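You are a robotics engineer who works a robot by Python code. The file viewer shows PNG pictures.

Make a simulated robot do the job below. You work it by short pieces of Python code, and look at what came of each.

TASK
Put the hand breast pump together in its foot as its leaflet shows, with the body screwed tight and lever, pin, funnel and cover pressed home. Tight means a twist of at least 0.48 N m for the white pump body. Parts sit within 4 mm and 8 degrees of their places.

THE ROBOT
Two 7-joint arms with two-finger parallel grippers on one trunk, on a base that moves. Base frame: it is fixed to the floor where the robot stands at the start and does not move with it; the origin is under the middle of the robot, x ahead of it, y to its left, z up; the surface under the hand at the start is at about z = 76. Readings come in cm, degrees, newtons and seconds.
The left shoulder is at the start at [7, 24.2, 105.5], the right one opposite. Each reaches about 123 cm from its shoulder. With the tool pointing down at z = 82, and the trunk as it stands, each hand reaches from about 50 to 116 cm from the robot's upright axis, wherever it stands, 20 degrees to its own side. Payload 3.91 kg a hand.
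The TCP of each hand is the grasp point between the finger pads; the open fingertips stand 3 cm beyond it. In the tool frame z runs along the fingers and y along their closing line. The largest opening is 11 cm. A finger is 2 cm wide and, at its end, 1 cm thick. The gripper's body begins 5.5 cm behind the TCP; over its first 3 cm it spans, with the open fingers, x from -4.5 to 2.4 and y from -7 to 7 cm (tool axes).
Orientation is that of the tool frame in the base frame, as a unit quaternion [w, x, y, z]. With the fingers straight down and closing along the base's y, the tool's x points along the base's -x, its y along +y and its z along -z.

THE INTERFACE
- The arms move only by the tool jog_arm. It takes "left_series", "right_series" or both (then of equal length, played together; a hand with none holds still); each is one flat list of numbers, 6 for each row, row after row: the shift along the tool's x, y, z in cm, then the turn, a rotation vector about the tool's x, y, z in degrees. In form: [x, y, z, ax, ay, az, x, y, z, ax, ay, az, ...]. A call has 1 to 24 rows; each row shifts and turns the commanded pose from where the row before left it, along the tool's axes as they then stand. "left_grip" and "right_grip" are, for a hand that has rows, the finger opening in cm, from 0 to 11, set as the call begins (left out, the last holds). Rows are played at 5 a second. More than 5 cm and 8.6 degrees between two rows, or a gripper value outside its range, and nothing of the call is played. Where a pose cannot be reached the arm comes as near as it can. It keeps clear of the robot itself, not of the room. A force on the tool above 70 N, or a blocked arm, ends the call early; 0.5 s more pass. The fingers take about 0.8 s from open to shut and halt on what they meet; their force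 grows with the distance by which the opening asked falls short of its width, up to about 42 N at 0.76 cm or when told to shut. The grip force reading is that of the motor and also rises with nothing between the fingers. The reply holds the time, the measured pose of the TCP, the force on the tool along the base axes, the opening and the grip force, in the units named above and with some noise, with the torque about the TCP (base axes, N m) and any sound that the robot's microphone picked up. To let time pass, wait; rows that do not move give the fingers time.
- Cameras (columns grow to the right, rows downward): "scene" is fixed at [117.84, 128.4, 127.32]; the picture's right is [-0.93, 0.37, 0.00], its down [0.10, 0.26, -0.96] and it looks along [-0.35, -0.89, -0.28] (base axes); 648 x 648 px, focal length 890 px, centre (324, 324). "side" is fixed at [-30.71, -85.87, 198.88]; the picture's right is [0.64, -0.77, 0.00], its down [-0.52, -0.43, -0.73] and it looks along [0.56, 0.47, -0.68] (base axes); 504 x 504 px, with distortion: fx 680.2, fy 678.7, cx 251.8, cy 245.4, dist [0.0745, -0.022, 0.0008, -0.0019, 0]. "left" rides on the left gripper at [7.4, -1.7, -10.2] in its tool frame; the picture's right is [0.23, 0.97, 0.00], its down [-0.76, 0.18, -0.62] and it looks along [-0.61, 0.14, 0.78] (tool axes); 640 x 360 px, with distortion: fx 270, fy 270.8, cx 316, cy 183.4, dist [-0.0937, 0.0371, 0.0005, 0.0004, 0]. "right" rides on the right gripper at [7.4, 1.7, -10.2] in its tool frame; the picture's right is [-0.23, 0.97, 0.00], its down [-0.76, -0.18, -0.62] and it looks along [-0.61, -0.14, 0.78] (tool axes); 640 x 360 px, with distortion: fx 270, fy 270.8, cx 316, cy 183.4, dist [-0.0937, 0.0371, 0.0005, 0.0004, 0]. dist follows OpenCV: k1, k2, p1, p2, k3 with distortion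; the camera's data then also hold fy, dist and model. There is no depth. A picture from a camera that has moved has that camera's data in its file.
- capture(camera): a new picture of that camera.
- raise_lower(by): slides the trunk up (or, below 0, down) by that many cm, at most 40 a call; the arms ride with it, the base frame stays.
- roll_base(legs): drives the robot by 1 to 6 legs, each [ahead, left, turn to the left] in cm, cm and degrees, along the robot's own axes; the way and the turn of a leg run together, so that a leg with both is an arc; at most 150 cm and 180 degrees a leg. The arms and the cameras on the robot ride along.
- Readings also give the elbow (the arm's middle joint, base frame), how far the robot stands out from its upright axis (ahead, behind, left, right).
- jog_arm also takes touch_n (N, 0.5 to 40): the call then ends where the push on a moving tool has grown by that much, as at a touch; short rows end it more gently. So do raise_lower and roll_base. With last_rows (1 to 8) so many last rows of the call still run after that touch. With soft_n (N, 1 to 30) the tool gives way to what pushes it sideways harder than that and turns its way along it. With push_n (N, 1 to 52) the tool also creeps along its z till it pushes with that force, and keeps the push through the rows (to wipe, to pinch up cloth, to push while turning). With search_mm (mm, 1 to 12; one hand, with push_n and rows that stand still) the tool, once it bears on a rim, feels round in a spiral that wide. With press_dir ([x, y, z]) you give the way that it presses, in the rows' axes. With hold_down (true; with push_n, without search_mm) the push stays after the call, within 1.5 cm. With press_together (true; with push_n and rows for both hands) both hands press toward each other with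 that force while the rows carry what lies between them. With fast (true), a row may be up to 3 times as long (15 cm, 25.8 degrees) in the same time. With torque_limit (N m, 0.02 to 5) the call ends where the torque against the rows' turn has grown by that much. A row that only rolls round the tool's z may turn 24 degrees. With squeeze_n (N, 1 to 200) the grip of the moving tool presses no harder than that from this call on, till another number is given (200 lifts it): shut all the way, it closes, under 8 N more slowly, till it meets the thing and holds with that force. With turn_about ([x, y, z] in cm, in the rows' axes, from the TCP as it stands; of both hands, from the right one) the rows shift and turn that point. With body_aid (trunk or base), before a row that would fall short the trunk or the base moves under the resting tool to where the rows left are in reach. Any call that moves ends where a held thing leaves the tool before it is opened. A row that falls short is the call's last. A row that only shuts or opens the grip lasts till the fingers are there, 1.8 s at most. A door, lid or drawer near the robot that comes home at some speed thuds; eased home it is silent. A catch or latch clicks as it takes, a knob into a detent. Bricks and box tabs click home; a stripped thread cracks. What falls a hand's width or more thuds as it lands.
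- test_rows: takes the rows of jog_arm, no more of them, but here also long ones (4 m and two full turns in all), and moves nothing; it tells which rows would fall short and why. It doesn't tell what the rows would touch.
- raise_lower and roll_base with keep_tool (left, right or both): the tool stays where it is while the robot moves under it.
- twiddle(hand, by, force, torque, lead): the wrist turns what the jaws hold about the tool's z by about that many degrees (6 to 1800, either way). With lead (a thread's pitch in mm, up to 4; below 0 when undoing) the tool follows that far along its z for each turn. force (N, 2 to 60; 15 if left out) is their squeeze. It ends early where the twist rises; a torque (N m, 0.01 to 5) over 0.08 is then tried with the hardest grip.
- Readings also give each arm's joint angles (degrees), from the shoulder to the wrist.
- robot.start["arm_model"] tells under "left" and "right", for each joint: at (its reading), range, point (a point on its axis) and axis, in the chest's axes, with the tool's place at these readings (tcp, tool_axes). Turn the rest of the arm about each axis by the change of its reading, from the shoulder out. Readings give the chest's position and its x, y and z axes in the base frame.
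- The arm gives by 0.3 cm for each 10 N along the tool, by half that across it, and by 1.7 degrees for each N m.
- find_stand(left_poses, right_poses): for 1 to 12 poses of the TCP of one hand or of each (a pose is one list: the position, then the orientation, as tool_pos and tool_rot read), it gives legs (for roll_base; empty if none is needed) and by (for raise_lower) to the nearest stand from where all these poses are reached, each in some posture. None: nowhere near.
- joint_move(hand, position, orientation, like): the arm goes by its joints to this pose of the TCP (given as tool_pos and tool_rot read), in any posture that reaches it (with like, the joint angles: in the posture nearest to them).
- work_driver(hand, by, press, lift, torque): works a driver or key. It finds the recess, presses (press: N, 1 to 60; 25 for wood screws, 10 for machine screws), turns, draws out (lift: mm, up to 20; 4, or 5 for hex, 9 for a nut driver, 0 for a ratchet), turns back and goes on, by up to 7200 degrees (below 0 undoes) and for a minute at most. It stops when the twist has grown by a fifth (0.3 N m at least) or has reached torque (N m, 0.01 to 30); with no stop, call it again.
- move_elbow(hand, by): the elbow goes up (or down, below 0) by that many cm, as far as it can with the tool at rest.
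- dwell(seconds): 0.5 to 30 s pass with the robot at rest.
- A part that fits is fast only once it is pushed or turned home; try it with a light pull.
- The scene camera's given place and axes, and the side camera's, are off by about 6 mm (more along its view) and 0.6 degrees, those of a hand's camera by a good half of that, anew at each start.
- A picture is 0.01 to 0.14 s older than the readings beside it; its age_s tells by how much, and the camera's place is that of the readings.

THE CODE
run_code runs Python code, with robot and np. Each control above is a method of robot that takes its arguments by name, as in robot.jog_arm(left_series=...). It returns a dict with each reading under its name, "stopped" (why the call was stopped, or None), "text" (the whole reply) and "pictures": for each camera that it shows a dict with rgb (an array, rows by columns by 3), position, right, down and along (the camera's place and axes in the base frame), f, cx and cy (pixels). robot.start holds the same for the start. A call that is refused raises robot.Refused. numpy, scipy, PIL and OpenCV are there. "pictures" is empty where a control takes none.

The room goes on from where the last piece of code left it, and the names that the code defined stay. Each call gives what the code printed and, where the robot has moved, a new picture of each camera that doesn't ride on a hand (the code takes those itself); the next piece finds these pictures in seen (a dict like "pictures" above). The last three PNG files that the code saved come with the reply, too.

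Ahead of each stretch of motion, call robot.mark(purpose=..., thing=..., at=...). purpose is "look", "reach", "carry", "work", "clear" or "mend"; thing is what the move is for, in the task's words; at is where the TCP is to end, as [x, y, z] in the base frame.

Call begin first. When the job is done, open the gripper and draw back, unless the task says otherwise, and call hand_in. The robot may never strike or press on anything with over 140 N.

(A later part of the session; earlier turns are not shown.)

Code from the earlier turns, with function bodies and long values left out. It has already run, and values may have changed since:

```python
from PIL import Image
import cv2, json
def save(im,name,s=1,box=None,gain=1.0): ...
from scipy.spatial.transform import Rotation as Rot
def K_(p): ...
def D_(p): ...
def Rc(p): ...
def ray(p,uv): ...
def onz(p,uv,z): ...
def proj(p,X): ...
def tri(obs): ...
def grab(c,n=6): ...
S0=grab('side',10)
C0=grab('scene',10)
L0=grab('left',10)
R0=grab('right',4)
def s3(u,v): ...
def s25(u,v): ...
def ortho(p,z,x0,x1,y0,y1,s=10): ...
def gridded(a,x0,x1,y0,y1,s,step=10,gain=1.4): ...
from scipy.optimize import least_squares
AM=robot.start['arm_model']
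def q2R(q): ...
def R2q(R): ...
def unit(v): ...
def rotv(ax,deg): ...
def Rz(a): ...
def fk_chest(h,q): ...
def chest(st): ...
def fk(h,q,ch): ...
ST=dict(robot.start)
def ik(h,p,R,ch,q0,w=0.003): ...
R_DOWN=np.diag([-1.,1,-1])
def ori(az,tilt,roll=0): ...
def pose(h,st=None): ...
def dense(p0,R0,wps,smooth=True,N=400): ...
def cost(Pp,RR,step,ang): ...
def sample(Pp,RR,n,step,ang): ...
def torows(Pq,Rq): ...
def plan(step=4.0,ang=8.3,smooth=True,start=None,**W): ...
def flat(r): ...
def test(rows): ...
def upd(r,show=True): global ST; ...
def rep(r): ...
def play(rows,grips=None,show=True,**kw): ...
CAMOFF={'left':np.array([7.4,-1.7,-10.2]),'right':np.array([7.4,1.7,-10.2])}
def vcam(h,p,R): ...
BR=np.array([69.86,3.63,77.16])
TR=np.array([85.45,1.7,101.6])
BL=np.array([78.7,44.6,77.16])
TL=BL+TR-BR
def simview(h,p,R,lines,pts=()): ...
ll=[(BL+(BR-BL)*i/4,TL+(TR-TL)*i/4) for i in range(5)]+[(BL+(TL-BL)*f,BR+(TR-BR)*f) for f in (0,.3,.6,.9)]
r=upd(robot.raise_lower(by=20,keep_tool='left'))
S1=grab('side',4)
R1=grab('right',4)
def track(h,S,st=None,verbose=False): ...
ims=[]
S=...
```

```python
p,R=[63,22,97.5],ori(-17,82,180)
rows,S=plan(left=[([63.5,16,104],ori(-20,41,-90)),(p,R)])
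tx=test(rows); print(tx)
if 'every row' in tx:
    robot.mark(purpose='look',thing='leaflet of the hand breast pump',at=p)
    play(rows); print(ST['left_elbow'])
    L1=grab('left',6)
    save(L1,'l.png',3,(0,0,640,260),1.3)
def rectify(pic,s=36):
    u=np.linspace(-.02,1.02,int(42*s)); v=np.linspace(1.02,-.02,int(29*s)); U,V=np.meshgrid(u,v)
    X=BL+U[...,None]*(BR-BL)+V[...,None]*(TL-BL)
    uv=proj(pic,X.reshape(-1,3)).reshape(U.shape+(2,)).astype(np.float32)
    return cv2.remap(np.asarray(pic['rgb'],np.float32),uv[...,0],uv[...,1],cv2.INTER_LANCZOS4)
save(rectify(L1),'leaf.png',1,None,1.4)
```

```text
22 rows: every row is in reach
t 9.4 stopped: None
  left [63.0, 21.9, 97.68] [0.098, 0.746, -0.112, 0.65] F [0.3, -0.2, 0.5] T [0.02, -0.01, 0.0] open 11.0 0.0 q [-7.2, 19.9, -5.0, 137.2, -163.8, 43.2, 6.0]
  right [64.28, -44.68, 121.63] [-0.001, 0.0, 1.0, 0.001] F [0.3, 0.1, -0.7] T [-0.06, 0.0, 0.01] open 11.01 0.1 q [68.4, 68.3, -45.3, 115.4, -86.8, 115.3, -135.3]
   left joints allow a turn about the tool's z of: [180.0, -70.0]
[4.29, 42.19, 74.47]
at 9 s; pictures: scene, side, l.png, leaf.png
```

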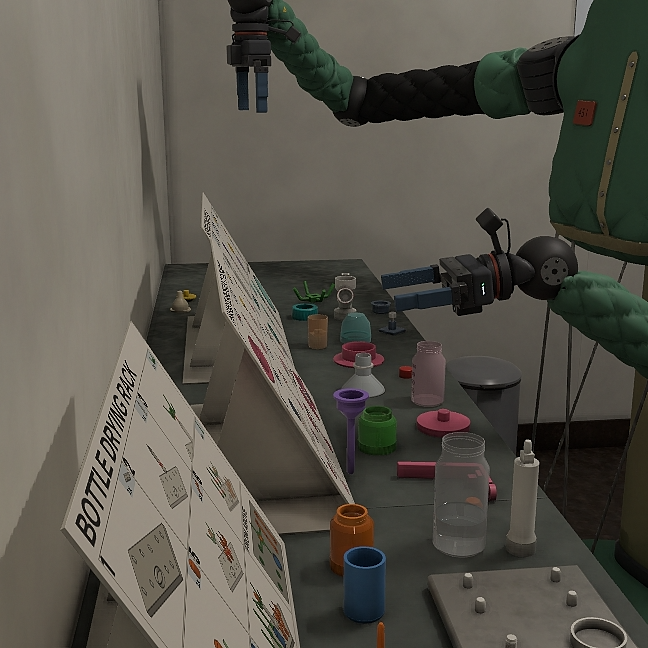

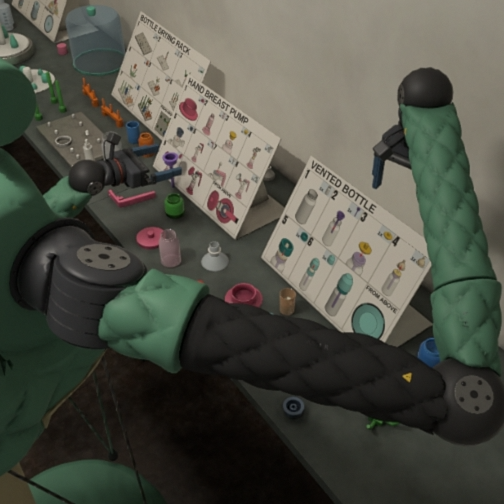

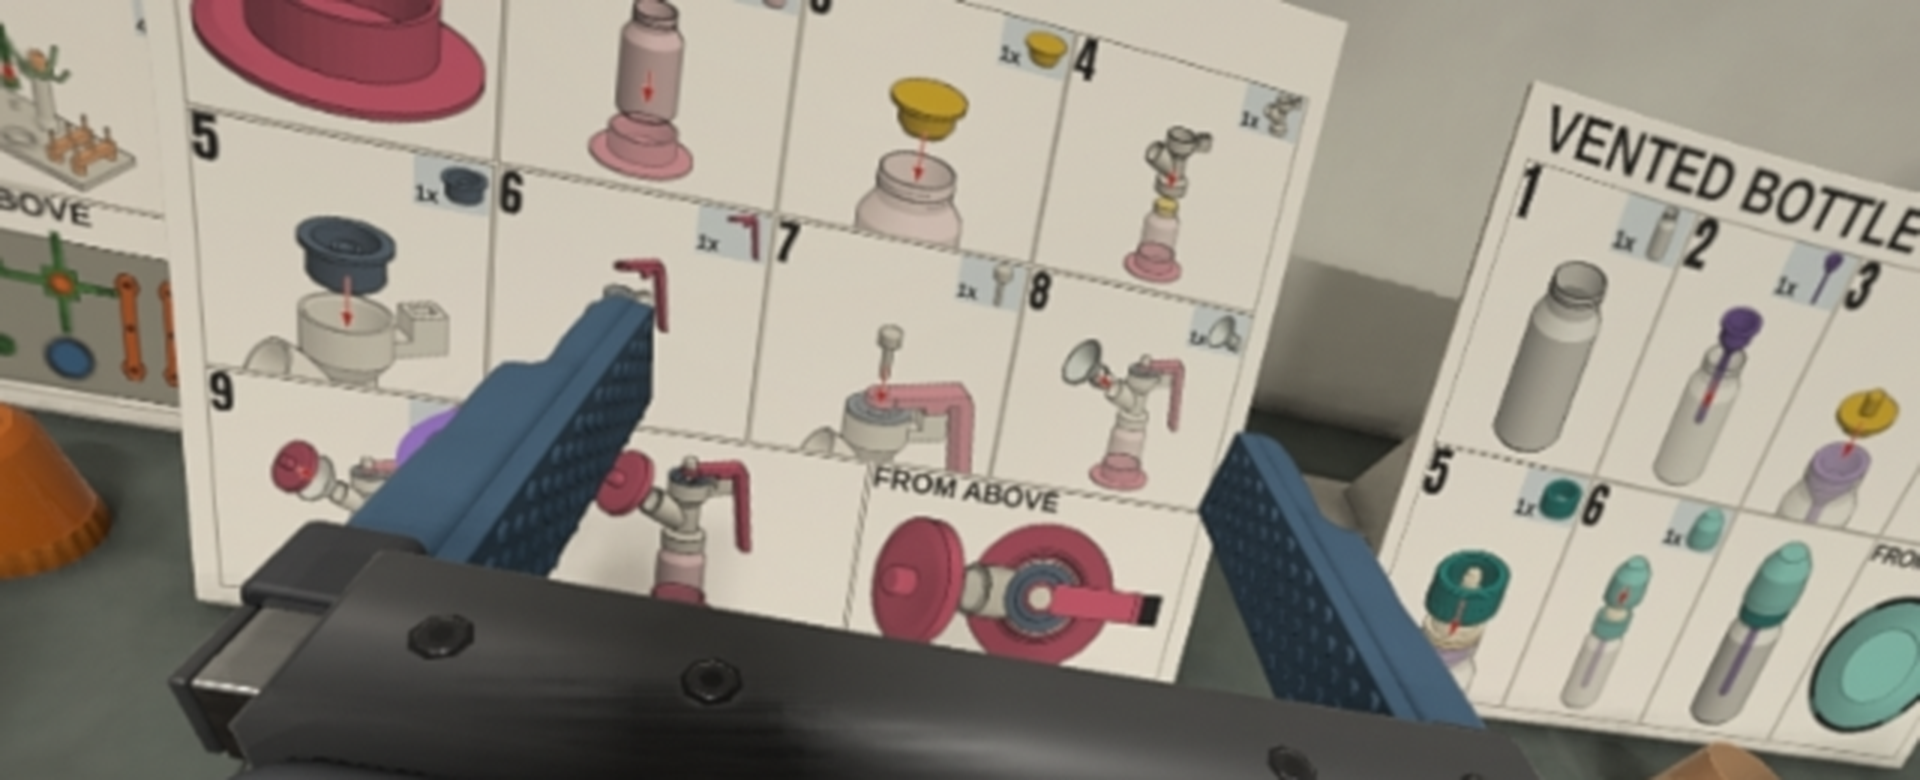

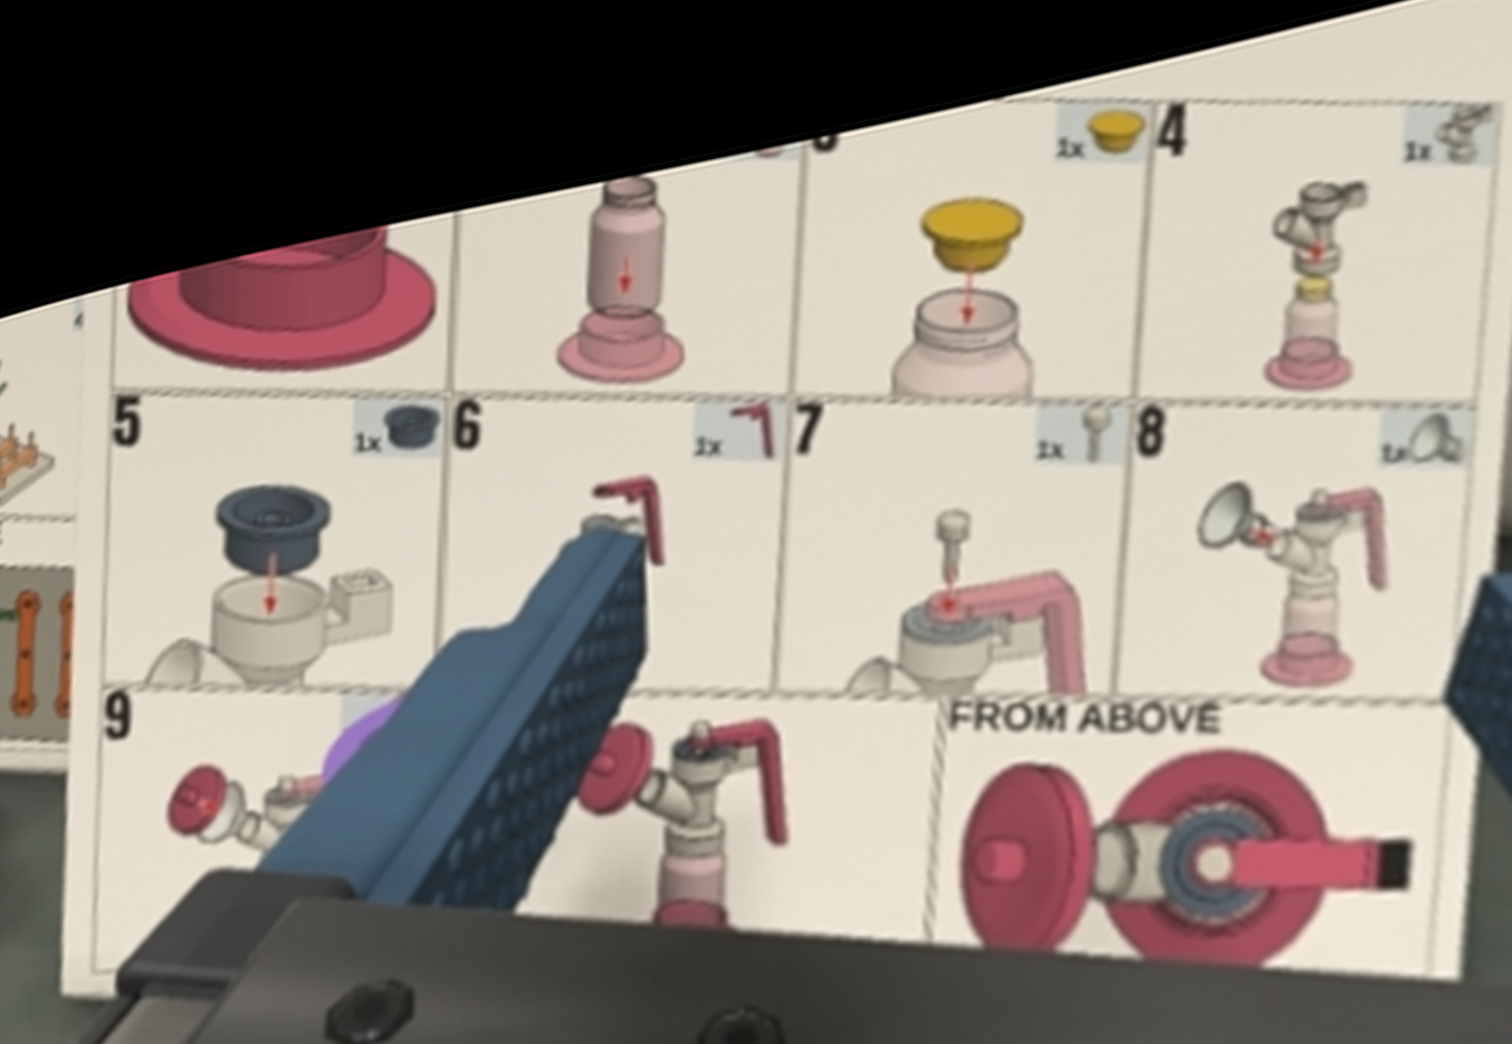

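```python
S2=grab('side',4);C2=grab('scene',4)
def tick(im,name,box,s,gain=1.4,step=10,marks=(),lines=()):
    a=np.asarray(im['rgb'] if isinstance(im,dict) else im,float)[box[1]:box[3],box[0]:box[2]]
    a=np.clip(a*gain,0,255).astype(np.uint8); a=cv2.resize(a,None,fx=s,fy=s,interpolation=cv2.INTER_CUBIC)
    T=lambda uv:((np.asarray(uv,float)-box[:2]+.5)*s-.5)
    for u in range(-(-box[0]//step)*step,box[2],step):
        x=int(T([u,0])[0]); cv2.line(a,(x,0),(x,8),(255,255,0),1); cv2.putText(a,str(u),(x-12,20),0,0.4,(255,255,0),1)
    for v in range(-(-box[1]//step)*step,box[3],step):
        y=int(T([0,v])[1]); cv2.line(a,(0,y),(8,y),(255,255,0),1); cv2.putText(a,str(v),(10,y+4),0,0.4,(255,255,0),1)
    for m in marks:
        x,y=T(m); cv2.drawMarker(a,(int(round(x)),int(round(y))),(0,255,255),0,9,1)
    for l in lines:
        cv2.polylines(a,[np.round(T(l)*16).astype(np.int32)],False,(0,255,0),1,cv2.LINE_AA,4)
    if name: Image.fromarray(a).save(name)
    return a
tick(R1,'r.png',(500,0,640,180),8,1.7,marks=proj(R1,[[93,-3.5,77],TR,BR]))
tick(L0,'l.png',(140,40,270,210),8,1.7)
tick(S2,'s.png',(220,110,350,270),8,1.4,marks=proj(S2,[[93,-3.5,77],TR,BR]))
print(proj(C2,[93,-3.5,77]))
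```

```text
[[161.73 396.31]]
at 9 s; pictures: r.png, l.png, s.png
```

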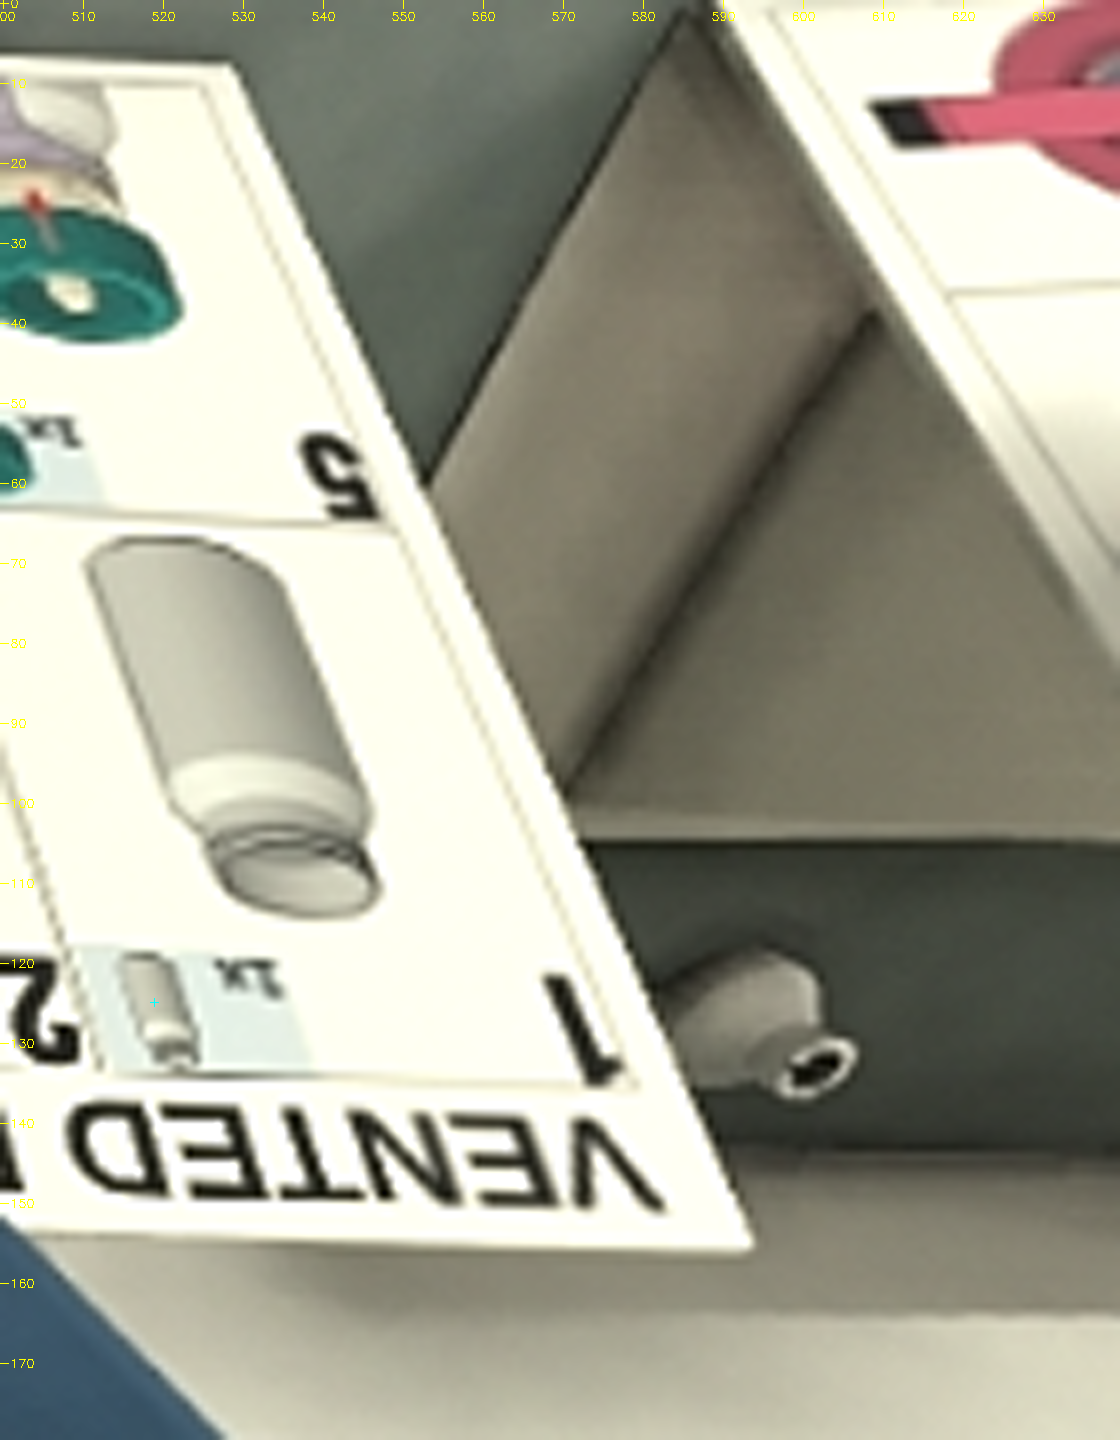

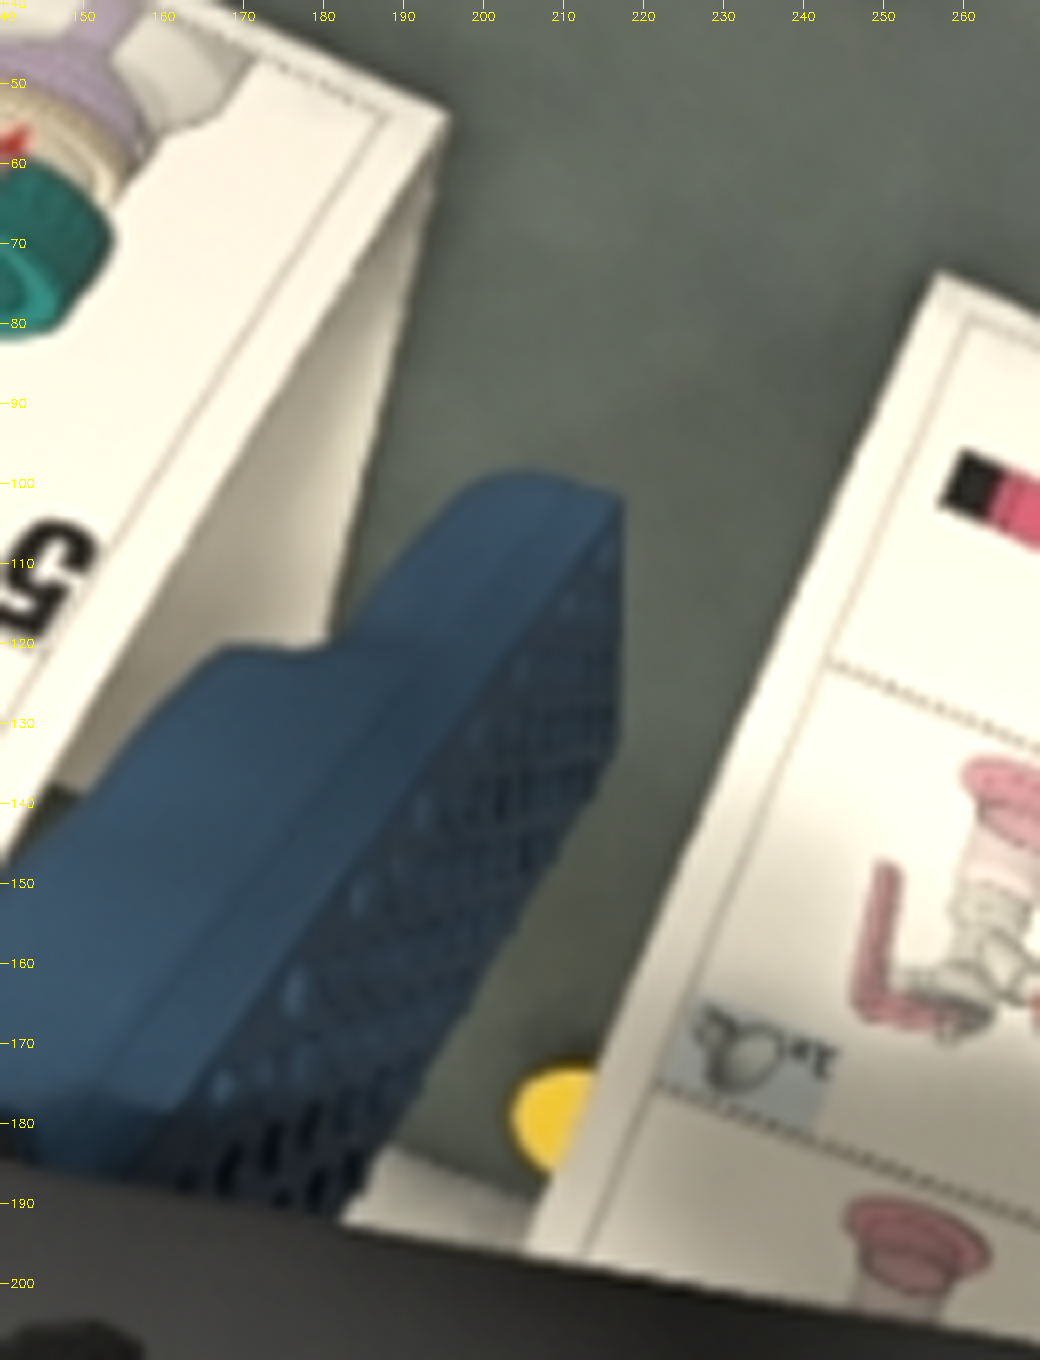

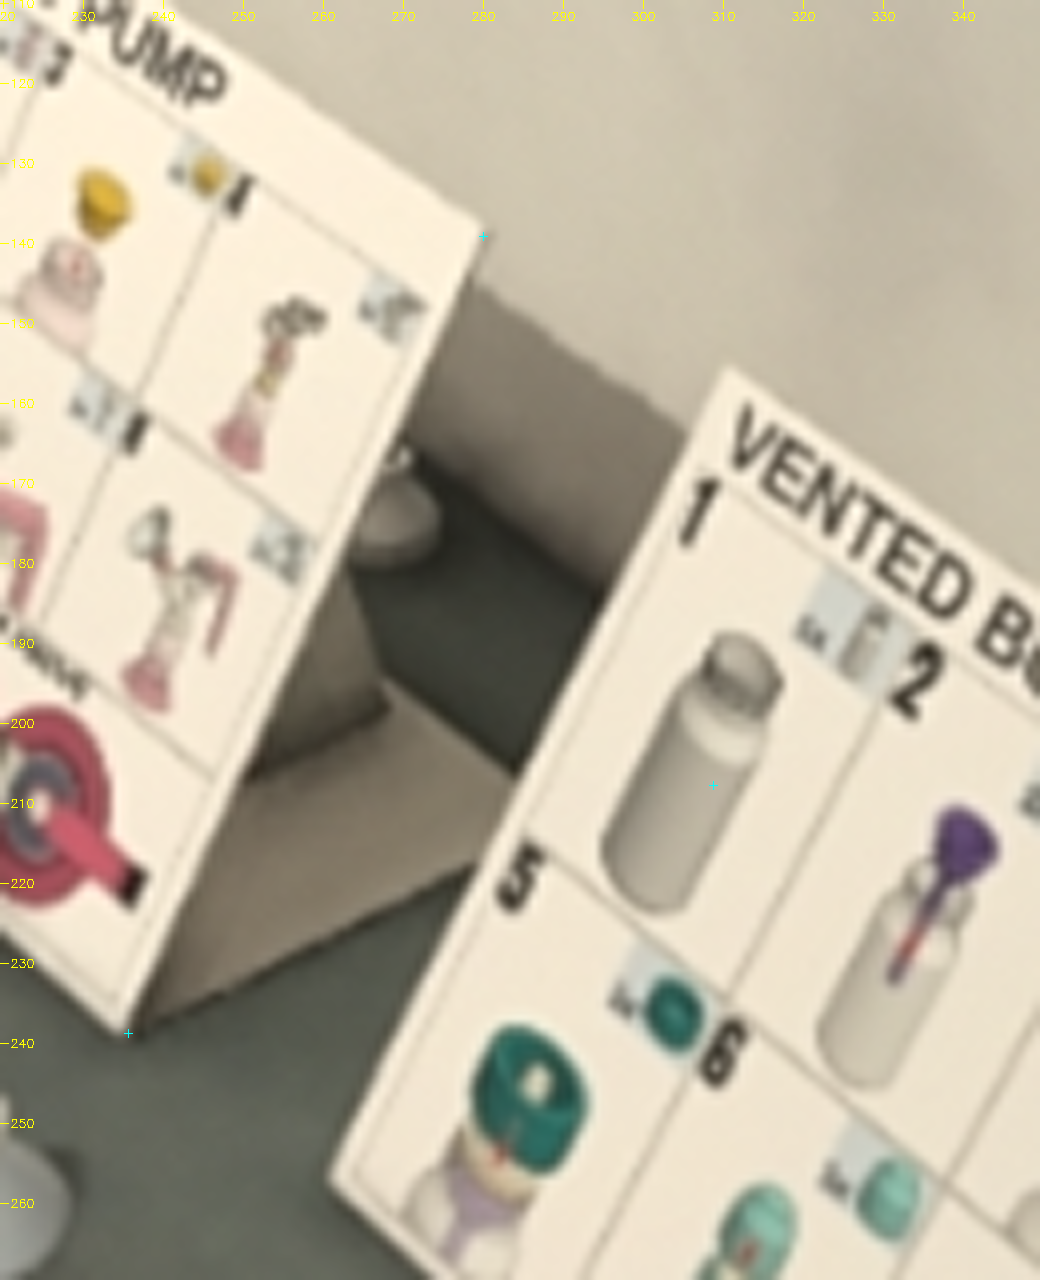

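```python
vTL=tri([(R1,(593.8,155.7)),(S2,(310.6,155.3)),(L1,(511.3,26.7))]);print('vTL',vTL)
vBL=tri([(R1,(528.6,7.5)),(S2,(260.5,257)),(L0,(195.6,54))]);print('vBL',vBL)
pTR=tri([(S2,(280.4,138.3)),(L1,(448.7,7))]);print('pTR',pTR)
pBR=tri([(S2,(234.2,238.8)),(L0,(256.7,73.3))]);print('pBR',pBR)
print('vTR',tri([(R1,s25(717,370)),(S1,(220+848/4,220+178/4)),(C0,(203.5,192))]))
for z in (75.8,76.2):
    W=[onz(L0,(189,183),z),onz(L0,(206,189),z),onz(R1,(70,129),z),onz(R1,(280,133),z),onz(R1,(590,143.5),z),onz(R0,(20,180),z),onz(R0,(260,185),z),onz(S2,(293,182),z)]
    print(np.array(W))
W=np.array(W); a=np.polyfit(W[:,1],W[:,0],1); print(a,np.degrees(np.arctan(a[0])))
AZ=-np.degrees(np.arctan(a[0])); nn=Rz(AZ)[:,0]; tt_=Rz(AZ)[:,1]
def nt(X): return np.array(X)@Rz(AZ)
def xy(n,t,z): return Rz(AZ)@np.array([n,t,z],float)
print(nt(W))
for k,v in dict(vTL=vTL[0],vBL=vBL[0],pTR=pTR[0],pBR=pBR[0],valve=onz(L0,(211,179.7),77.6),sup=onz(S2,(268,198),76.8),plate=onz(S2,(284,207),76.8),plate2=onz(R1,(590,104.5),76.8),vplate=onz(L0,(149,139),76.8),white=onz(S2,(267,175),76.5),edge=onz(L0,s25(1300,75),76)).items(): print(k,v,nt(v))
print(onz(L0,(203.5,179),77.6),onz(L0,(212,173),77.6))
tick(S2,'s.png',(60,110,300,330),6,1.4)
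```

```text
vTL (array([ 83.85,  -9.44, 102.12]), [0.45, 0.44, 0.08])
vBL (array([69.01, -6.13, 76.56]), [0.46, 0.48, 0.07])
pTR (array([ 84.59,   0.91, 102.45]), [0.13, 0.13])
pBR (array([69.54,  3.62, 77.47]), [0.19, 0.19])
vTR (array([ 72.51, -50.38, 101.39]), [1.02, 2.15, 1.15])
[[  96.17   -8.73   75.8 ]
 [  97.03   -5.12   75.8 ]
 [  70.27 -106.87   75.8 ]
 [  83.61  -57.86   75.8 ]
 [ 103.25   16.55   75.8 ]
 [  71.88 -101.08   75.8 ]
 [  82.91  -58.87   75.8 ]
 [ 100.92    7.98   75.8 ]]
[[  95.81   -8.56   76.2 ]
 [  96.65   -4.98   76.2 ]
 [  70.17 -106.41   76.2 ]
 [  83.42  -57.75   76.2 ]
 [ 102.92   16.12   76.2 ]
 [  71.71 -100.44   76.2 ]
 [  82.62  -58.69   76.2 ]
 [ 100.49    7.67   76.2 ]]
[ 0.26 98.34] 14.830536578444281
[[ 94.81  16.24  76.2 ]
 [ 94.71  19.92  76.2 ]
 [ 95.07 -84.91  76.2 ]
 [ 95.43 -34.48  76.2 ]
 [ 95.37  41.93  76.2 ]
 [ 95.03 -78.74  76.2 ]
 [ 94.89 -35.59  76.2 ]
 [ 95.18  33.14  76.2 ]]
vTL [ 83.85  -9.44 102.12] [ 83.47  12.33 102.12]
vBL [69.01 -6.13 76.56] [68.28 11.74 76.56]
pTR [ 84.59   0.91 102.45] [ 81.54  22.53 102.45]
pBR [69.54  3.62 77.47] [66.3  21.3  77.47]
valve [92.6  -3.45 77.6 ] [90.39 20.36 77.6 ]
sup [89.27  8.15 76.8 ] [84.21 30.73 76.8 ]
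plate [89.    2.14 76.8 ] [85.49 24.85 76.8 ]
plate2 [91.38 11.35 76.8 ] [85.43 34.36 76.8 ]
vplate [ 86.12 -15.3   76.8 ] [87.17  7.25 76.8 ]
white [97.93 15.49 76.5 ] [90.7  40.04 76.5 ]
edge [54.36 40.67 76.  ] [42.14 53.23 76.  ]
[92.77 -4.97 77.6 ] [90.83 -3.24 77.6 ]
at 9 s; pictures: s.png
```

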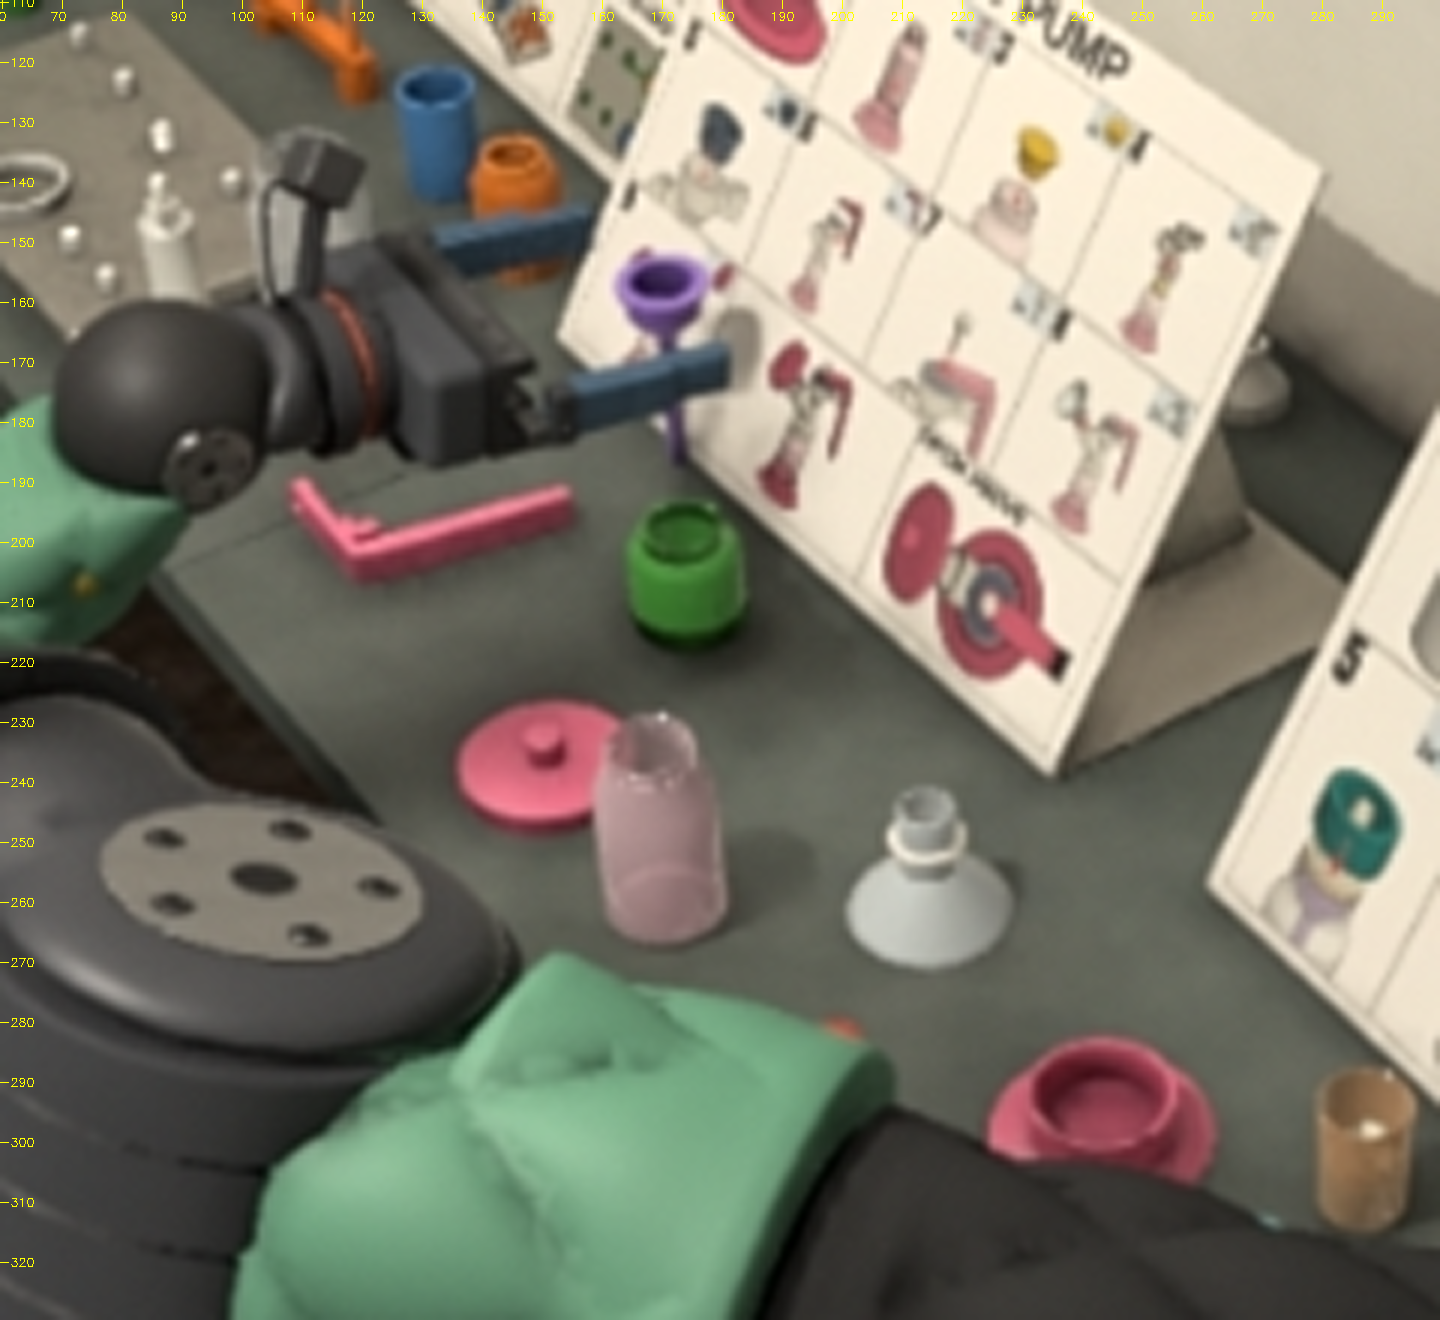

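```python
def boxlines(p,R,x,y,z):
    c=np.array([[a,b,d] for a in x for b in y for d in z]); W=p+c@R.T
    return [W[[i,j]] for i in range(8) for j in range(i+1,8) if np.sum(c[i]!=c[j])==1]
def circ(c,ax,r,n=40):
    ax=unit(ax); u=unit(np.cross(ax,[0.3,0.5,0.81])); v=np.cross(ax,u); a=np.linspace(0,2*np.pi,n)
    return np.array(c)+r*(np.outer(np.cos(a),u)+np.outer(np.sin(a),v))
def handlines(h,st,cam):
    p,R=pose(h,st); pp,RR,pts=fk(h,st[h+'_joint angles'],chest(st)); pts=pts+(p-pp)
    w=p-19*R[:,2]; f=unit(pts[4]-pts[5]); v=unit(w-cam['position'])
    L=boxlines(p,R,(-4.5,2.4),(-7,7),(-8.5,-5.5))+boxlines(p,R,(-1,1),(5.5,6.5),(-5.5,3))+boxlines(p,R,(-1,1),(-6.5,-5.5),(-5.5,3))
    L+=[circ(w,v,4.2),circ(w+6*f,v,3.3),circ(w+14*f,v,3.6),circ(w+24*f,v,4.2),circ(p+R@CAMOFF[h],v,2)]
    return [proj(cam,l) for l in L]
tick(C0,'a.png',(320,0,600,240),5,1.7,lines=handlines('left',robot.start,C0))
tick(C2,'b.png',(370,190,648,380),5,1.9,lines=handlines('left',ST,C2))
```

```text
at 9 s; pictures: a.png, b.png
```

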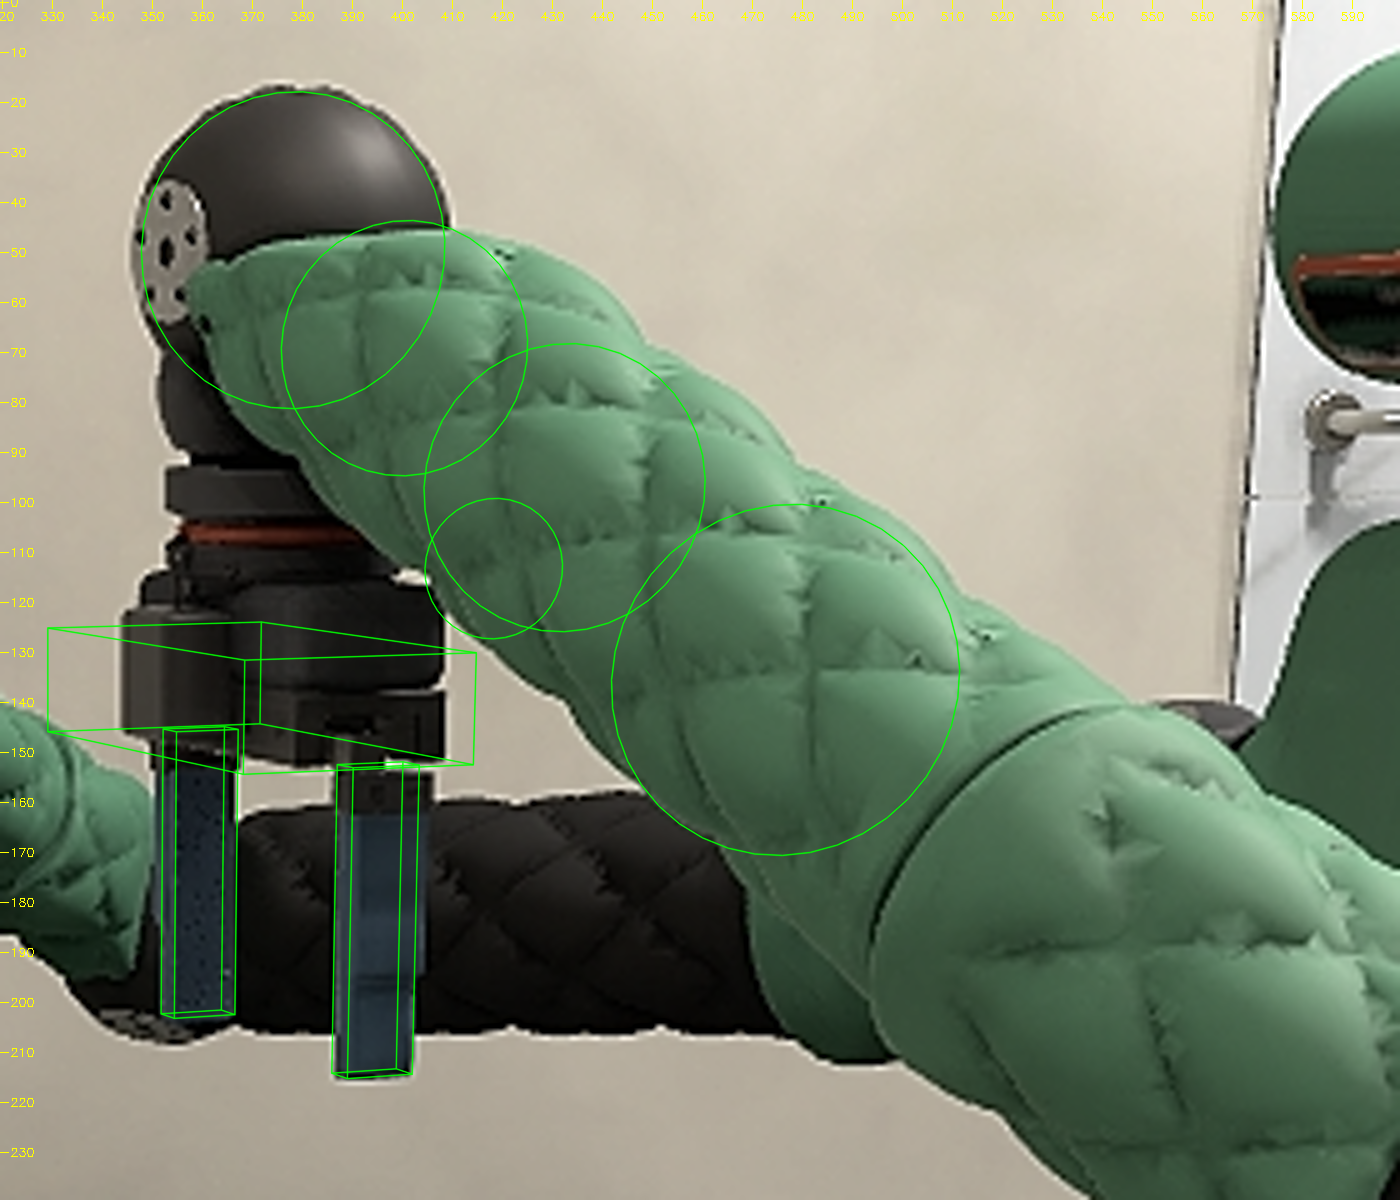

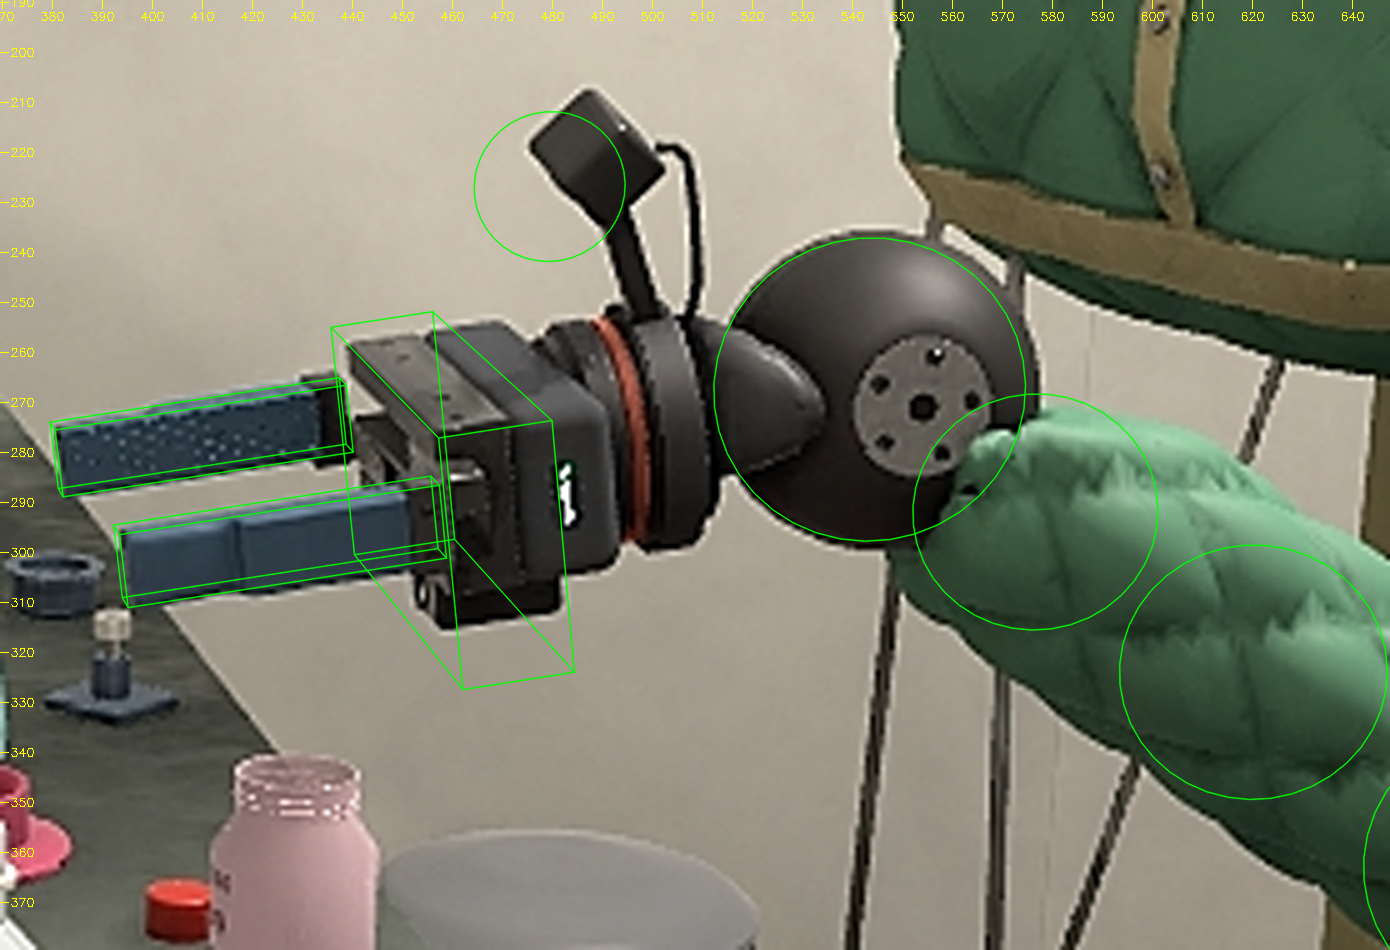

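```python
def rect_dist(P,o,a,b):
    la,lb=np.linalg.norm(a),np.linalg.norm(b); ea=a/la; eb=b-(b@ea)*ea; lb=np.linalg.norm(eb); eb/=lb
    d=P-o; u=np.clip(d@ea,0,la); v=np.clip(d@eb,0,lb)
    return np.linalg.norm(d-np.outer(u,ea)-np.outer(v,eb),axis=1)
RECTS={'pump':(xy(66.5,21.3,76.8),xy(15.4,1.2,25.6),xy(-1,42,0)),'vent':(xy(68.2,11.8,76.6),xy(15.2,.5,25.5),xy(1,-42,0)),
 'psup':(xy(84.3,30.5,76.8),xy(-4,0,22),xy(0,3,0)),'vsup':(xy(86,2.5,76.8),xy(-4,0,22),xy(0,-3,0))}
def handpts(h,op=6):
    s=1 if h=='right' else -1; Pn=[];Rr=[]
    def add(p,r): Pn.append(p);Rr.append(r)
    for y in np.linspace(-6.3,6.3,7):
        for x in (-2.4,0,2.4):
            for z in (-5.6,-8,-10.3): add([x,y,z],0.15)
    for y in (-2,0,2):
        for z in (-5.6,-7.5,-9.5): add([-4.5,y,z],0.0)
    for z in (-11.5,-13.5): add([0,0,z],3.4)
    add([0,0,-16],3.0); add([0,0,-19],4.5)
    add([8.2,1.9*s,-11.2],2.2); add([5.5,1.2*s,-12.3],1.2)
    for sy in (-1,1):
        for x in (-1,1):
            for z,th in ((3,1),(0,1.3),(-3,1.6),(-5.5,1.6)):
                add([x,sy*op/2,z],0); add([x,sy*(op/2+th),z],0)
    return np.array(Pn),np.array(Rr)
def armpts(h,q,ch,p,R,op=6):
    pp,RR,pts=fk(h,q,ch); pts=pts+(p-pp); w=p-19*R[:,2]; f=unit(pts[4]-pts[5])
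    A,r=handpts(h,op); d=np.array([3,5,7,9,12,15,19,24,30,36,42])
    return np.r_[p+A@R.T,w+np.outer(d,f)],np.r_[r,np.interp(d,[3,6,14,24,42],[4.0,4.2,4.7,5.2,5.5])]
def clear(Pw,r):
    out={k:float((rect_dist(Pw,*v)-r).min()) for k,v in RECTS.items()}
    out['wall']=float((95.0-Pw@nn-r).min()); return out
def grasp_ori(tilt,lean,yaw): return Rz(AZ)@rotv([1,0,0],lean)@Rz(yaw)@rotv([0,1,0],-tilt)@R_DOWN
VAL=xy(90.4,20.4,77.4)
from scipy.optimize import minimize
def ik_swivel(h,p,R,ch,q0,up):
    lo,hi=np.array(AM[h]['range']).T; lo=lo+2;hi=hi-2; q0=np.clip(q0,lo+1e-3,hi-1e-3)
    def f(q):
        pp,RR,pts=fk(h,q,ch); return np.r_[pp-p,np.degrees(Rot.from_matrix(RR@R.T).as_rotvec())*0.5,0.002*(q-q0),0.02*(pts[3][2]-up)]
    s=least_squares(f,q0,bounds=(lo,hi),max_nfev=80); return s.x,np.linalg.norm(s.fun[:6])
import time; t0=time.time()
for h in ['right','left']:
  for dx,dy,dz in [(0,0,0),(0,0,12),(0,0,23),(10,0,23),(14,20,23)]:
    ch=chest(ST); ch=(ch[0]+[dx,dy,dz],ch[1])
    for lean in (2,6):
        R=grasp_ori(6,lean,0); p=VAL-2.6*R[:,2]
        q,e=ik_swivel(h,p,R,ch,np.array(robot.start[h+'_joint angles']),190)
        pts=fk(h,q,ch)[2]; f=nt(unit(pts[4]-pts[5]))
        c=clear(*armpts(h,q,ch,p,R))
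        print(h,(dx,dy,dz),lean,np.round(q),round(e,2),'elbow',np.round(pts[3]),'f',f,{k:round(v,1) for k,v in c.items()},'wrist t',nt(p-19*R[:,2]))
print(time.time()-t0)
```

```text
right (0, 0, 0) 2 [  99.    5. -145.   69.  -59.   42. -118.] 0.02 elbow [ 60. -27. 131.] f [-0.39 -0.62  0.68] {'pump': 3.1, 'vent': -0.7, 'psup': 5.8, 'vsup': 8.2, 'wall': 1.0} wrist t [88.14 19.65 98.87]
right (0, 0, 0) 6 [ 100.    7. -145.   70.  -57.   38. -119.] 0.02 elbow [ 60. -29. 132.] f [-0.38 -0.61  0.69] {'pump': 3.2, 'vent': -1.3, 'psup': 6.3, 'vsup': 7.2, 'wall': 1.0} wrist t [88.14 18.15 98.76]
right (0, 0, 12) 2 [  88.    3. -145.   59.  -61.   40. -119.] 0.03 elbow [ 61. -25. 133.] f [-0.39 -0.58  0.71] {'pump': 3.0, 'vent': -0.4, 'psup': 5.8, 'vsup': 8.9, 'wall': 1.0} wrist t [88.14 19.65 98.87]
right (0, 0, 12) 6 [  89.    5. -145.   60.  -59.   36. -121.] 0.03 elbow [ 61. -27. 133.] f [-0.39 -0.58  0.72] {'pump': 3.2, 'vent': -1.0, 'psup': 6.3, 'vsup': 7.8, 'wall': 1.0} wrist t [88.14 18.15 98.76]
right (0, 0, 23) 2 [  77.   -0. -145.   44.  -59.   39. -126.] 0.03 elbow [ 59. -22. 133.] f [-0.45 -0.53  0.72] {'pump': 2.7, 'vent': -0.2, 'psup': 5.8, 'vsup': 9.3, 'wall': 1.0} wrist t [88.14 19.65 98.87]
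right (0, 0, 23) 6 [  77.    1. -145.   46.  -55.   35. -128.] 0.03 elbow [ 59. -23. 134.] f [-0.44 -0.53  0.73] {'pump': 3.2, 'vent': -1.0, 'psup': 6.3, 'vsup': 8.2, 'wall': 1.0} wrist t [88.14 18.15 98.76]
right (10, 0, 23) 2 [  82.    5. -145.   67.  -79.   33. -102.] 0.02 elbow [ 70. -27. 138.] f [-0.2  -0.56  0.8 ] {'pump': 3.1, 'vent': 1.1, 'psup': 5.8, 'vsup': 10.1, 'wall': 1.0} wrist t [88.14 19.65 98.87]
right (10, 0, 23) 6 [  82.    6. -145.   68.  -79.   29. -103.] 0.02 elbow [ 70. -28. 138.] f [-0.2  -0.56  0.81] {'pump': 3.2, 'vent': 0.3, 'psup': 6.3, 'vsup': 9.2, 'wall': 1.0} wrist t [88.14 18.15 98.76]
right (14, 20, 23) 2 [  84.   23. -145.   78.  -91.   29. -103.] 0.02 elbow [ 71. -24. 140.] f [-0.2  -0.51  0.84] {'pump': 3.1, 'vent': 1.4, 'psup': 5.8, 'vsup': 10.9, 'wall': 1.0} wrist t [88.14 19.65 98.87]
right (14, 20, 23) 6 [  84.   24. -145.   79.  -90.   25. -105.] 0.02 elbow [ 70. -25. 140.] f [-0.21 -0.5   0.84] {'pump': 3.2, 'vent': 0.5, 'psup': 6.3, 'vsup': 9.7, 'wall': 1.0} wrist t [88.14 18.15 98.76]
left (0, 0, 0) 2 [  98.   -0. -145.   65.  -56.   44. -146.] 0.03 elbow [ 61.  22. 130.] f [-0.65  0.37  0.67] {'pump': -2.2, 'vent': 4.8, 'psup': 5.5, 'vsup': 11.4, 'wall': 1.0} wrist t [88.14 19.65 98.87]
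left (0, 0, 0) 6 [  98.   -2. -145.   64.  -61.   46. -142.] 0.03 elbow [ 61.  21. 130.] f [-0.64  0.38  0.67] {'pump': -1.8, 'vent': 3.6, 'psup': 6.3, 'vsup': 10.6, 'wall': 1.0} wrist t [88.14 18.15 98.76]
left (0, 0, 12) 2 [  87.   -2. -145.   54.  -59.   42. -148.] 0.03 elbow [ 60.  20. 132.] f [-0.64  0.34  0.69] {'pump': -2.0, 'vent': 4.8, 'psup': 5.8, 'vsup': 11.4, 'wall': 1.0} wrist t [88.14 19.65 98.87]
left (0, 0, 12) 6 [  87.   -4. -145.   54.  -64.   45. -144.] 0.03 elbow [ 60.  19. 132.] f [-0.64  0.34  0.69] {'pump': -1.5, 'vent': 3.6, 'psup': 6.3, 'vsup': 10.6, 'wall': 1.0} wrist t [88.14 18.15 98.76]
left (0, 0, 23) 2 [  74.   -6. -145.   37.  -58.   42. -155.] 0.04 elbow [ 57.  16. 131.] f [-0.69  0.26  0.68] {'pump': -2.1, 'vent': 4.6, 'psup': 5.8, 'vsup': 11.4, 'wall': 1.0} wrist t [88.14 19.65 98.87]
left (0, 0, 23) 6 [  74.   -7. -145.   37.  -63.   45. -151.] 0.04 elbow [ 57.  15. 131.] f [-0.69  0.27  0.68] {'pump': -1.3, 'vent': 3.2, 'psup': 6.3, 'vsup': 10.6, 'wall': 1.0} wrist t [88.14 18.15 98.76]
left (10, 0, 23) 2 [  81.   -1. -145.   62.  -76.   35. -131.] 0.02 elbow [ 70.  21. 137.] f [-0.46  0.41  0.79] {'pump': -0.7, 'vent': 4.8, 'psup': 5.8, 'vsup': 11.4, 'wall': 1.0} wrist t [88.14 19.65 98.87]
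left (10, 0, 23) 6 [  81.   -2. -145.   62.  -80.   39. -127.] 0.02 elbow [ 70.  20. 137.] f [-0.46  0.42  0.78] {'pump': -0.4, 'vent': 3.7, 'psup': 6.3, 'vsup': 10.6, 'wall': 1.0} wrist t [88.14 18.15 98.76]
left (14, 20, 23) 2 [  76.  -17. -145.   49.  -70.   42. -128.] 0.03 elbow [ 70.  26. 133.] f [-0.49  0.5   0.72] {'pump': -1.0, 'vent': 4.8, 'psup': 5.4, 'vsup': 11.4, 'wall': 1.0} wrist t [88.14 19.65 98.87]
left (14, 20, 23) 6 [  76.  -18. -145.   47.  -73.   45. -126.] 0.03 elbow [ 69.  25. 133.] f [-0.49  0.5   0.71] {'pump': -1.1, 'vent': 3.7, 'psup': 6.2, 'vsup': 10.6, 'wall': 1.0} wrist t [88.14 18.15 98.76]
5.07132887840271
at 9 s; pictures: none, as the robot has not moved
```

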